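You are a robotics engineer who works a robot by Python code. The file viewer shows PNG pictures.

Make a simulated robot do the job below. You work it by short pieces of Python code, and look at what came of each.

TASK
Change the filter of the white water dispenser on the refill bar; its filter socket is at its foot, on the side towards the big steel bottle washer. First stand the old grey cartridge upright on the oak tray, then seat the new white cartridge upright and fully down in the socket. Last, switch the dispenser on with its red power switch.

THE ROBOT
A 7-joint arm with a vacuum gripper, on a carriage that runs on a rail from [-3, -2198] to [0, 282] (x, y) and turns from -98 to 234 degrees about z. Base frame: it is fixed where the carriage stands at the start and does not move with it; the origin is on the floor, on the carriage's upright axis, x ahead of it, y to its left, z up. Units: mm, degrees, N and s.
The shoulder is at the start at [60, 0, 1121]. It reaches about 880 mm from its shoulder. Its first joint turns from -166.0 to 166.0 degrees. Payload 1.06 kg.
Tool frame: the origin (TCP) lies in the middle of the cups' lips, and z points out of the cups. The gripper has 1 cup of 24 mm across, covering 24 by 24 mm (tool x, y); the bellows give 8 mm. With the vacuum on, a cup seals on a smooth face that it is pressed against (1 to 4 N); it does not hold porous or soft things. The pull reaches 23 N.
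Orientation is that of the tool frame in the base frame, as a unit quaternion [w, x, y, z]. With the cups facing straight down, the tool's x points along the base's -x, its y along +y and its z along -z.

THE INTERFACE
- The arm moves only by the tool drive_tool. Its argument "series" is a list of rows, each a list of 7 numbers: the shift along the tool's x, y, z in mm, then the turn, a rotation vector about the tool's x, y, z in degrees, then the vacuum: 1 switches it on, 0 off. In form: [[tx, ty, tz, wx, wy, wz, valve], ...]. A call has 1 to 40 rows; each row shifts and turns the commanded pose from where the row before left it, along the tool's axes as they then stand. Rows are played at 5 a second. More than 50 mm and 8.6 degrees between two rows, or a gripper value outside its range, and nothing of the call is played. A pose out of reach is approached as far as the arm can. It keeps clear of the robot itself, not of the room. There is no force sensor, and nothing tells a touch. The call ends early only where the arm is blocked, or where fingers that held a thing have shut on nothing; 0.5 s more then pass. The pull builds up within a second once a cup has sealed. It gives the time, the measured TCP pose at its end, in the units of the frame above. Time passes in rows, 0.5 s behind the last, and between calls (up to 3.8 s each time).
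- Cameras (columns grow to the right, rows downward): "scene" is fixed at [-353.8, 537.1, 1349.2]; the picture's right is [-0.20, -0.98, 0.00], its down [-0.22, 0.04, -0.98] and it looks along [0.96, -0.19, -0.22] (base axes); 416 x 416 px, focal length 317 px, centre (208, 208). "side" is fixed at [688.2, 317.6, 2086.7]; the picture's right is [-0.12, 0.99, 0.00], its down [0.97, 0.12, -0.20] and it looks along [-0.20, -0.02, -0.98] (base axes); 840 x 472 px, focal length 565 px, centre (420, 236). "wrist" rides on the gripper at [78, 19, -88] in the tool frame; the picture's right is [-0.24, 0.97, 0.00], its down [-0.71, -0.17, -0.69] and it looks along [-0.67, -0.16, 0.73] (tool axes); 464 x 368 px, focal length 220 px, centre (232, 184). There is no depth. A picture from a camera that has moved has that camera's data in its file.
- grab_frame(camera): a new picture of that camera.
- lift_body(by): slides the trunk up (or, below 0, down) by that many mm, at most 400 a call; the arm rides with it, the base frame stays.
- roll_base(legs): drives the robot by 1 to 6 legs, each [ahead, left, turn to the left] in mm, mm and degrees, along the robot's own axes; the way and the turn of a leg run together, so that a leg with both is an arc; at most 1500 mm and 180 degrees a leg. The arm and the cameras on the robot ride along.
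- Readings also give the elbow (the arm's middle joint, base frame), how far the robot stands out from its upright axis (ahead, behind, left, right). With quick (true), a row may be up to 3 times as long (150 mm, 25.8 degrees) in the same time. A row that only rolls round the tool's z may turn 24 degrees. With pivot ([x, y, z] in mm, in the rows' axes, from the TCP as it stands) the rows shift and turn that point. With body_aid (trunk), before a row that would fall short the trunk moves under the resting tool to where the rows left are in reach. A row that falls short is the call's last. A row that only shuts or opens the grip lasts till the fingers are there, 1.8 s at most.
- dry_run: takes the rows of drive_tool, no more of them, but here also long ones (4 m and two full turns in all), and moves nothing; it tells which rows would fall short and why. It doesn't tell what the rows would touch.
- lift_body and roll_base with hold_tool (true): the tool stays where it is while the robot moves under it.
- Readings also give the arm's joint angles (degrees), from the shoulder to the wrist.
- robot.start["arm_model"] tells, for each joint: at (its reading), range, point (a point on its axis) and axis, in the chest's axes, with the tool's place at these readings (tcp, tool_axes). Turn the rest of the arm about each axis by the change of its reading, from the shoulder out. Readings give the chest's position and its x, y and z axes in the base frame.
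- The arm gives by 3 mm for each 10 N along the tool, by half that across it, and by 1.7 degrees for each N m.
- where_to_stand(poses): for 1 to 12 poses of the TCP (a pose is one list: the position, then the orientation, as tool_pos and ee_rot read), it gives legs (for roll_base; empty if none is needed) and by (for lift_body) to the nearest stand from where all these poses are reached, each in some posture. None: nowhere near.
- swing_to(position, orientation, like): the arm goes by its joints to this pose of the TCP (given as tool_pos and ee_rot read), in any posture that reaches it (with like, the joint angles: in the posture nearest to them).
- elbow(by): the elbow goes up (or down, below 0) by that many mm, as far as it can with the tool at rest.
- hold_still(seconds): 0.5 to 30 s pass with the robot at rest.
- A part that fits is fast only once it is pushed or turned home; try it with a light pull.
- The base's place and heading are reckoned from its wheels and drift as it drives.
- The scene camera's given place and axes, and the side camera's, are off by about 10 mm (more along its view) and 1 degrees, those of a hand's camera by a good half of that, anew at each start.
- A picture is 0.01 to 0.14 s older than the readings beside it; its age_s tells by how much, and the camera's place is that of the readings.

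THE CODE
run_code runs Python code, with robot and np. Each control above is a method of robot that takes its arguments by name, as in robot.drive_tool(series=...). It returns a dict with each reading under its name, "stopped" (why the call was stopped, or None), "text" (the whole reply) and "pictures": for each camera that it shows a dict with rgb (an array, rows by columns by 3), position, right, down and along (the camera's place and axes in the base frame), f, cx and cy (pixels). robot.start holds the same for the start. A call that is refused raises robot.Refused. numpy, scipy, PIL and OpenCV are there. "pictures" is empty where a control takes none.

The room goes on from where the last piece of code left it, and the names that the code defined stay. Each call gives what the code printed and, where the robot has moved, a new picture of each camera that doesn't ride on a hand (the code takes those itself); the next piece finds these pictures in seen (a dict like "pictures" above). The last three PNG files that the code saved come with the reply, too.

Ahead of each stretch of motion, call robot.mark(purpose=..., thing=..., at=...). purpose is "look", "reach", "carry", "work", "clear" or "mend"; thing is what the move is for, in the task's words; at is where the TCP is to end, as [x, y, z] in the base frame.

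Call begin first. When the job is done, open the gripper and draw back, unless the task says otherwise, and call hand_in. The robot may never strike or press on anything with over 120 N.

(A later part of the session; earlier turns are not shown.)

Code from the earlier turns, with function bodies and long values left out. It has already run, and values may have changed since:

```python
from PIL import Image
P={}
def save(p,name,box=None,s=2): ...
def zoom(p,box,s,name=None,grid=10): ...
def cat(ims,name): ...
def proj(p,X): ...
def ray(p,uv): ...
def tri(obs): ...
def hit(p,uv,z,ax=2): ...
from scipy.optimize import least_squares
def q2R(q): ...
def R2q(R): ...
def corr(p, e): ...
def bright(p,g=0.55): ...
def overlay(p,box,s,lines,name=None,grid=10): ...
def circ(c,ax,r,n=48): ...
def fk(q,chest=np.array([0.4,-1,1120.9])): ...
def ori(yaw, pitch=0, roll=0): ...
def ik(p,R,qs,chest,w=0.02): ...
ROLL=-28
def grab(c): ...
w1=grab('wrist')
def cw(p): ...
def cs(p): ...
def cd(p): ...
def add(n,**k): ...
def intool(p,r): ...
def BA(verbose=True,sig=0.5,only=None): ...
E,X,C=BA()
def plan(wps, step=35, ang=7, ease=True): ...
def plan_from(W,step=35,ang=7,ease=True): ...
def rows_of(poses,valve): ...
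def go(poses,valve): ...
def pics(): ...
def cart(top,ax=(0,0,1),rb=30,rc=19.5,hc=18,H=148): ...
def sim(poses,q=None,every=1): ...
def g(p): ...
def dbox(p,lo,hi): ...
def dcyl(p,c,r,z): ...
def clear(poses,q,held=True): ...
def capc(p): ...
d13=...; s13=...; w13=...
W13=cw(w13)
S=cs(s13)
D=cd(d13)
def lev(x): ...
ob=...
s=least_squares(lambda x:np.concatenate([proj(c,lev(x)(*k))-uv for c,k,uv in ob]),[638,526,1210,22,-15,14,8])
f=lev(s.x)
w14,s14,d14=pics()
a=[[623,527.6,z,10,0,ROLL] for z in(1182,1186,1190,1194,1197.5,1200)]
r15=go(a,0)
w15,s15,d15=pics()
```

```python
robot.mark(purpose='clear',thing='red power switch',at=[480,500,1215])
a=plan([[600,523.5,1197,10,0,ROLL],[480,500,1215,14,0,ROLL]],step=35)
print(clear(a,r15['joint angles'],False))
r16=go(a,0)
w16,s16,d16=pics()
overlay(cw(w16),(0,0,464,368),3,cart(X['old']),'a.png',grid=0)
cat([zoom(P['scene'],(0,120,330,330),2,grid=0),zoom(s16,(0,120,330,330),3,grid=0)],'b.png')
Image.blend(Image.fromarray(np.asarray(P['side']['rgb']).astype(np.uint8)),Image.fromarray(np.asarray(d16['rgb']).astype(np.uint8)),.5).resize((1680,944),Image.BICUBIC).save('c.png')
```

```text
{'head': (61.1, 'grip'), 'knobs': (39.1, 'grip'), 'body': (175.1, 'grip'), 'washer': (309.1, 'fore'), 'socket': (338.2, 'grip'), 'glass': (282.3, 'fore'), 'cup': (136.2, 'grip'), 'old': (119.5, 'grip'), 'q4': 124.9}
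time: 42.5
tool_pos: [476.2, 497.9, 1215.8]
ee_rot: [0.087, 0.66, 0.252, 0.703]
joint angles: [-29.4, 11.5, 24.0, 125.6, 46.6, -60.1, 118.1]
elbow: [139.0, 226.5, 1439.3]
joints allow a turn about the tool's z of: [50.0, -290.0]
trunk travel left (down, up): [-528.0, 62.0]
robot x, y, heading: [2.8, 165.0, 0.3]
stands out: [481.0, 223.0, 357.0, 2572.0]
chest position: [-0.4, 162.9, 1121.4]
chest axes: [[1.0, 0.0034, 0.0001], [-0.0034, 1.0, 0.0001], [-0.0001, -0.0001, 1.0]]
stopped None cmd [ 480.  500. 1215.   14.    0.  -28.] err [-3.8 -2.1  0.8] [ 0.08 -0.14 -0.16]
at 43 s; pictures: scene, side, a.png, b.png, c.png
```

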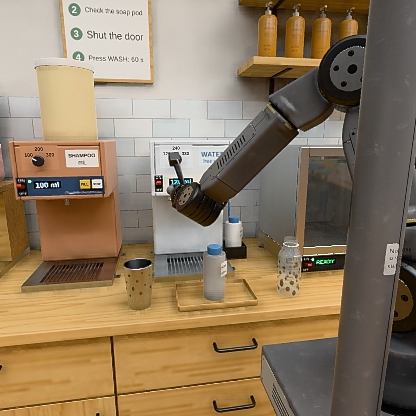

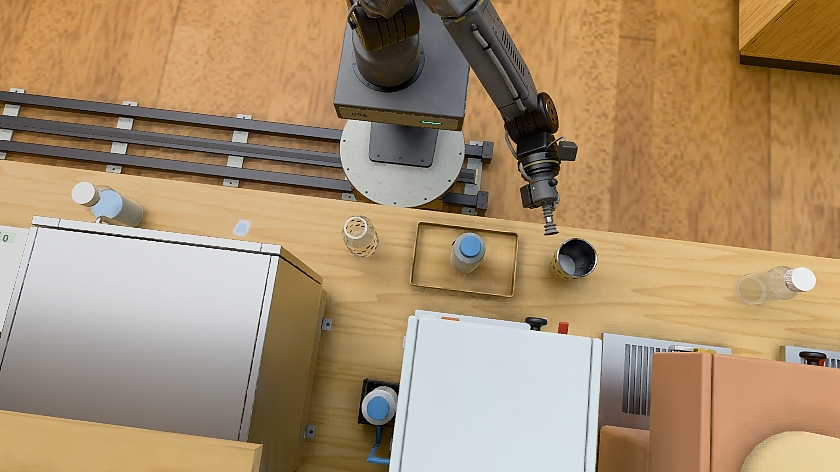

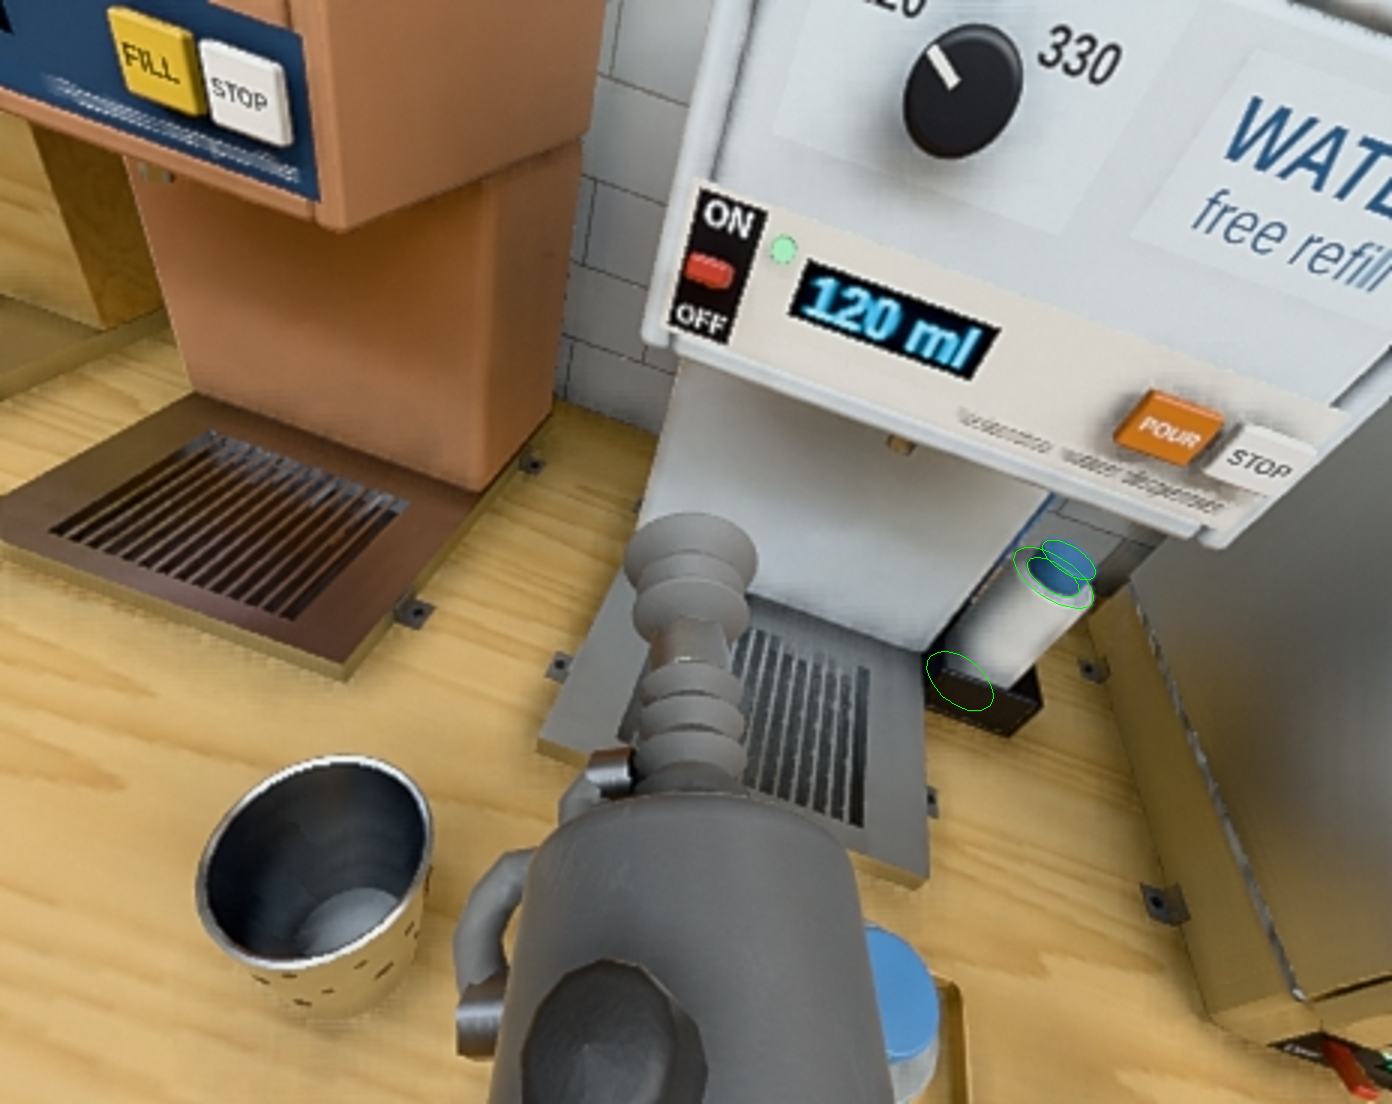

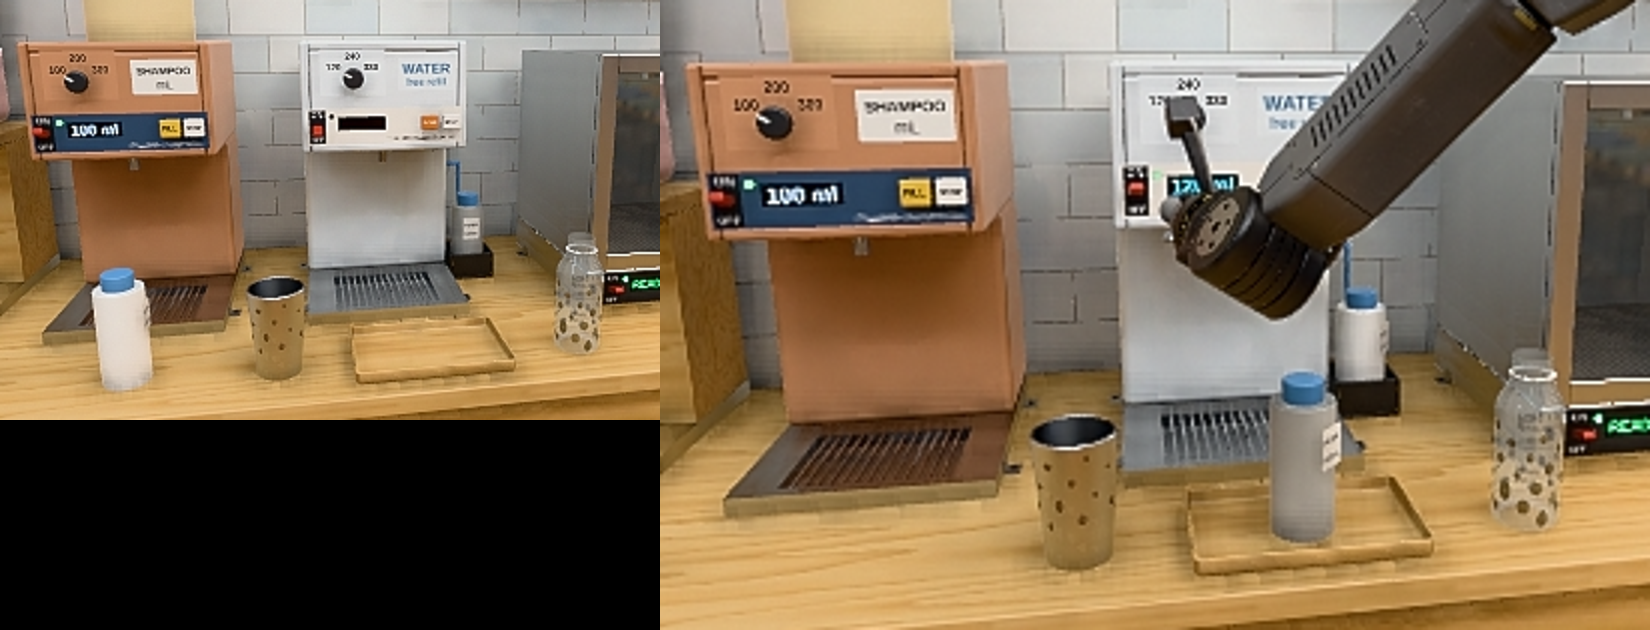

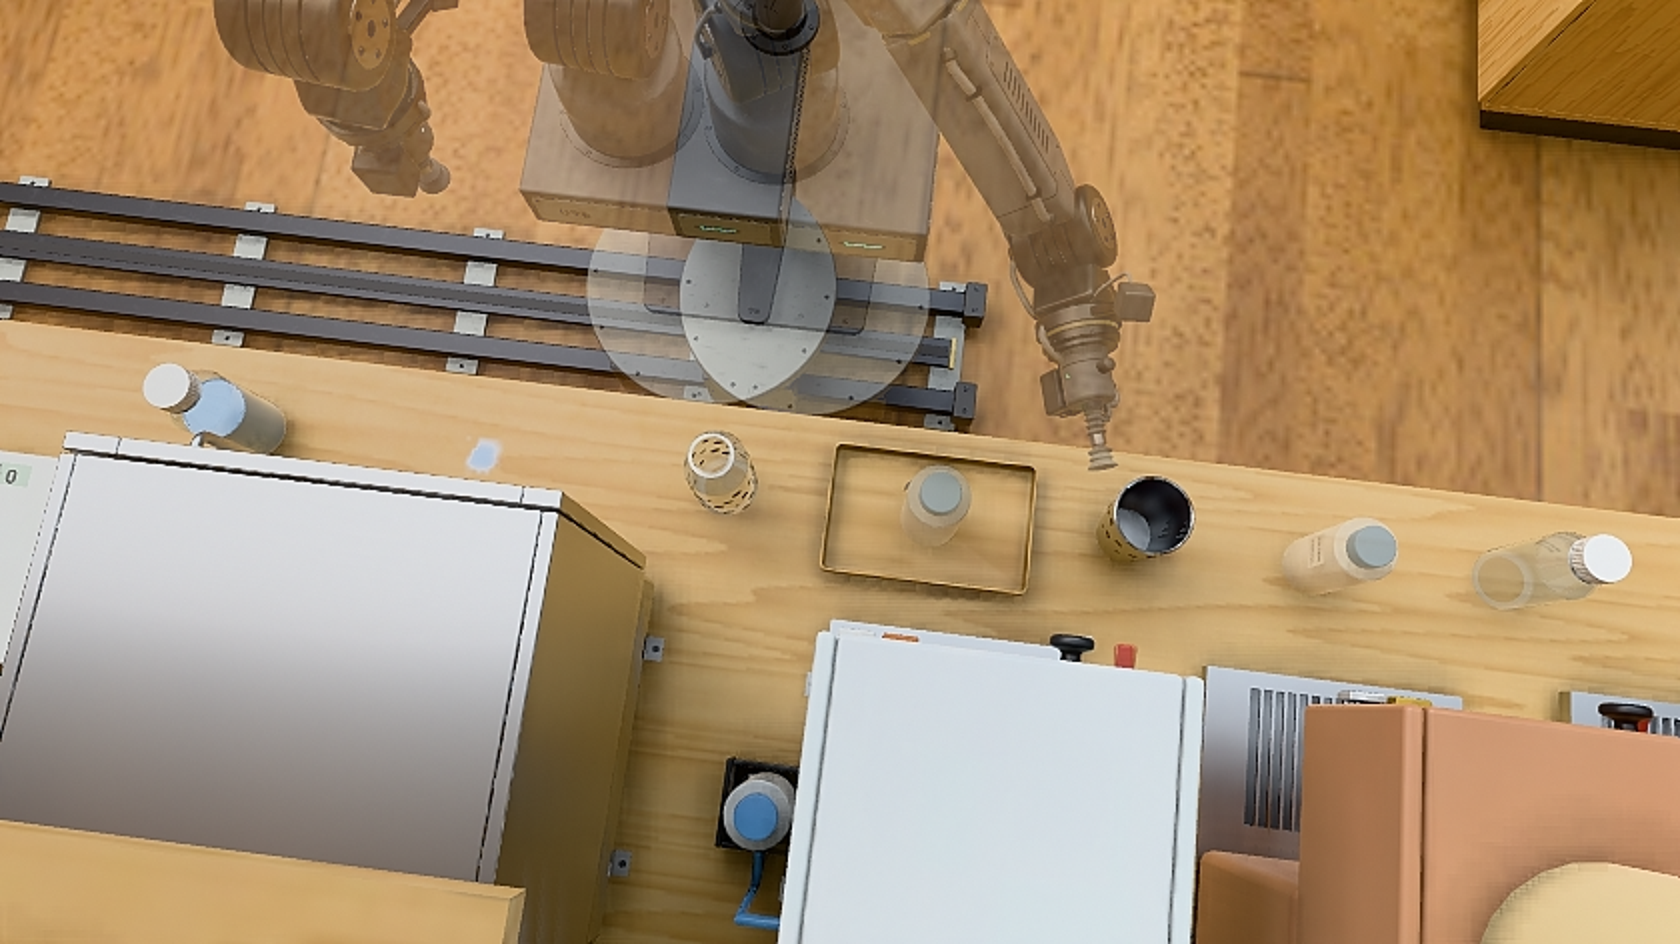

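Request:
hand_in()

```text
Handed in.
```

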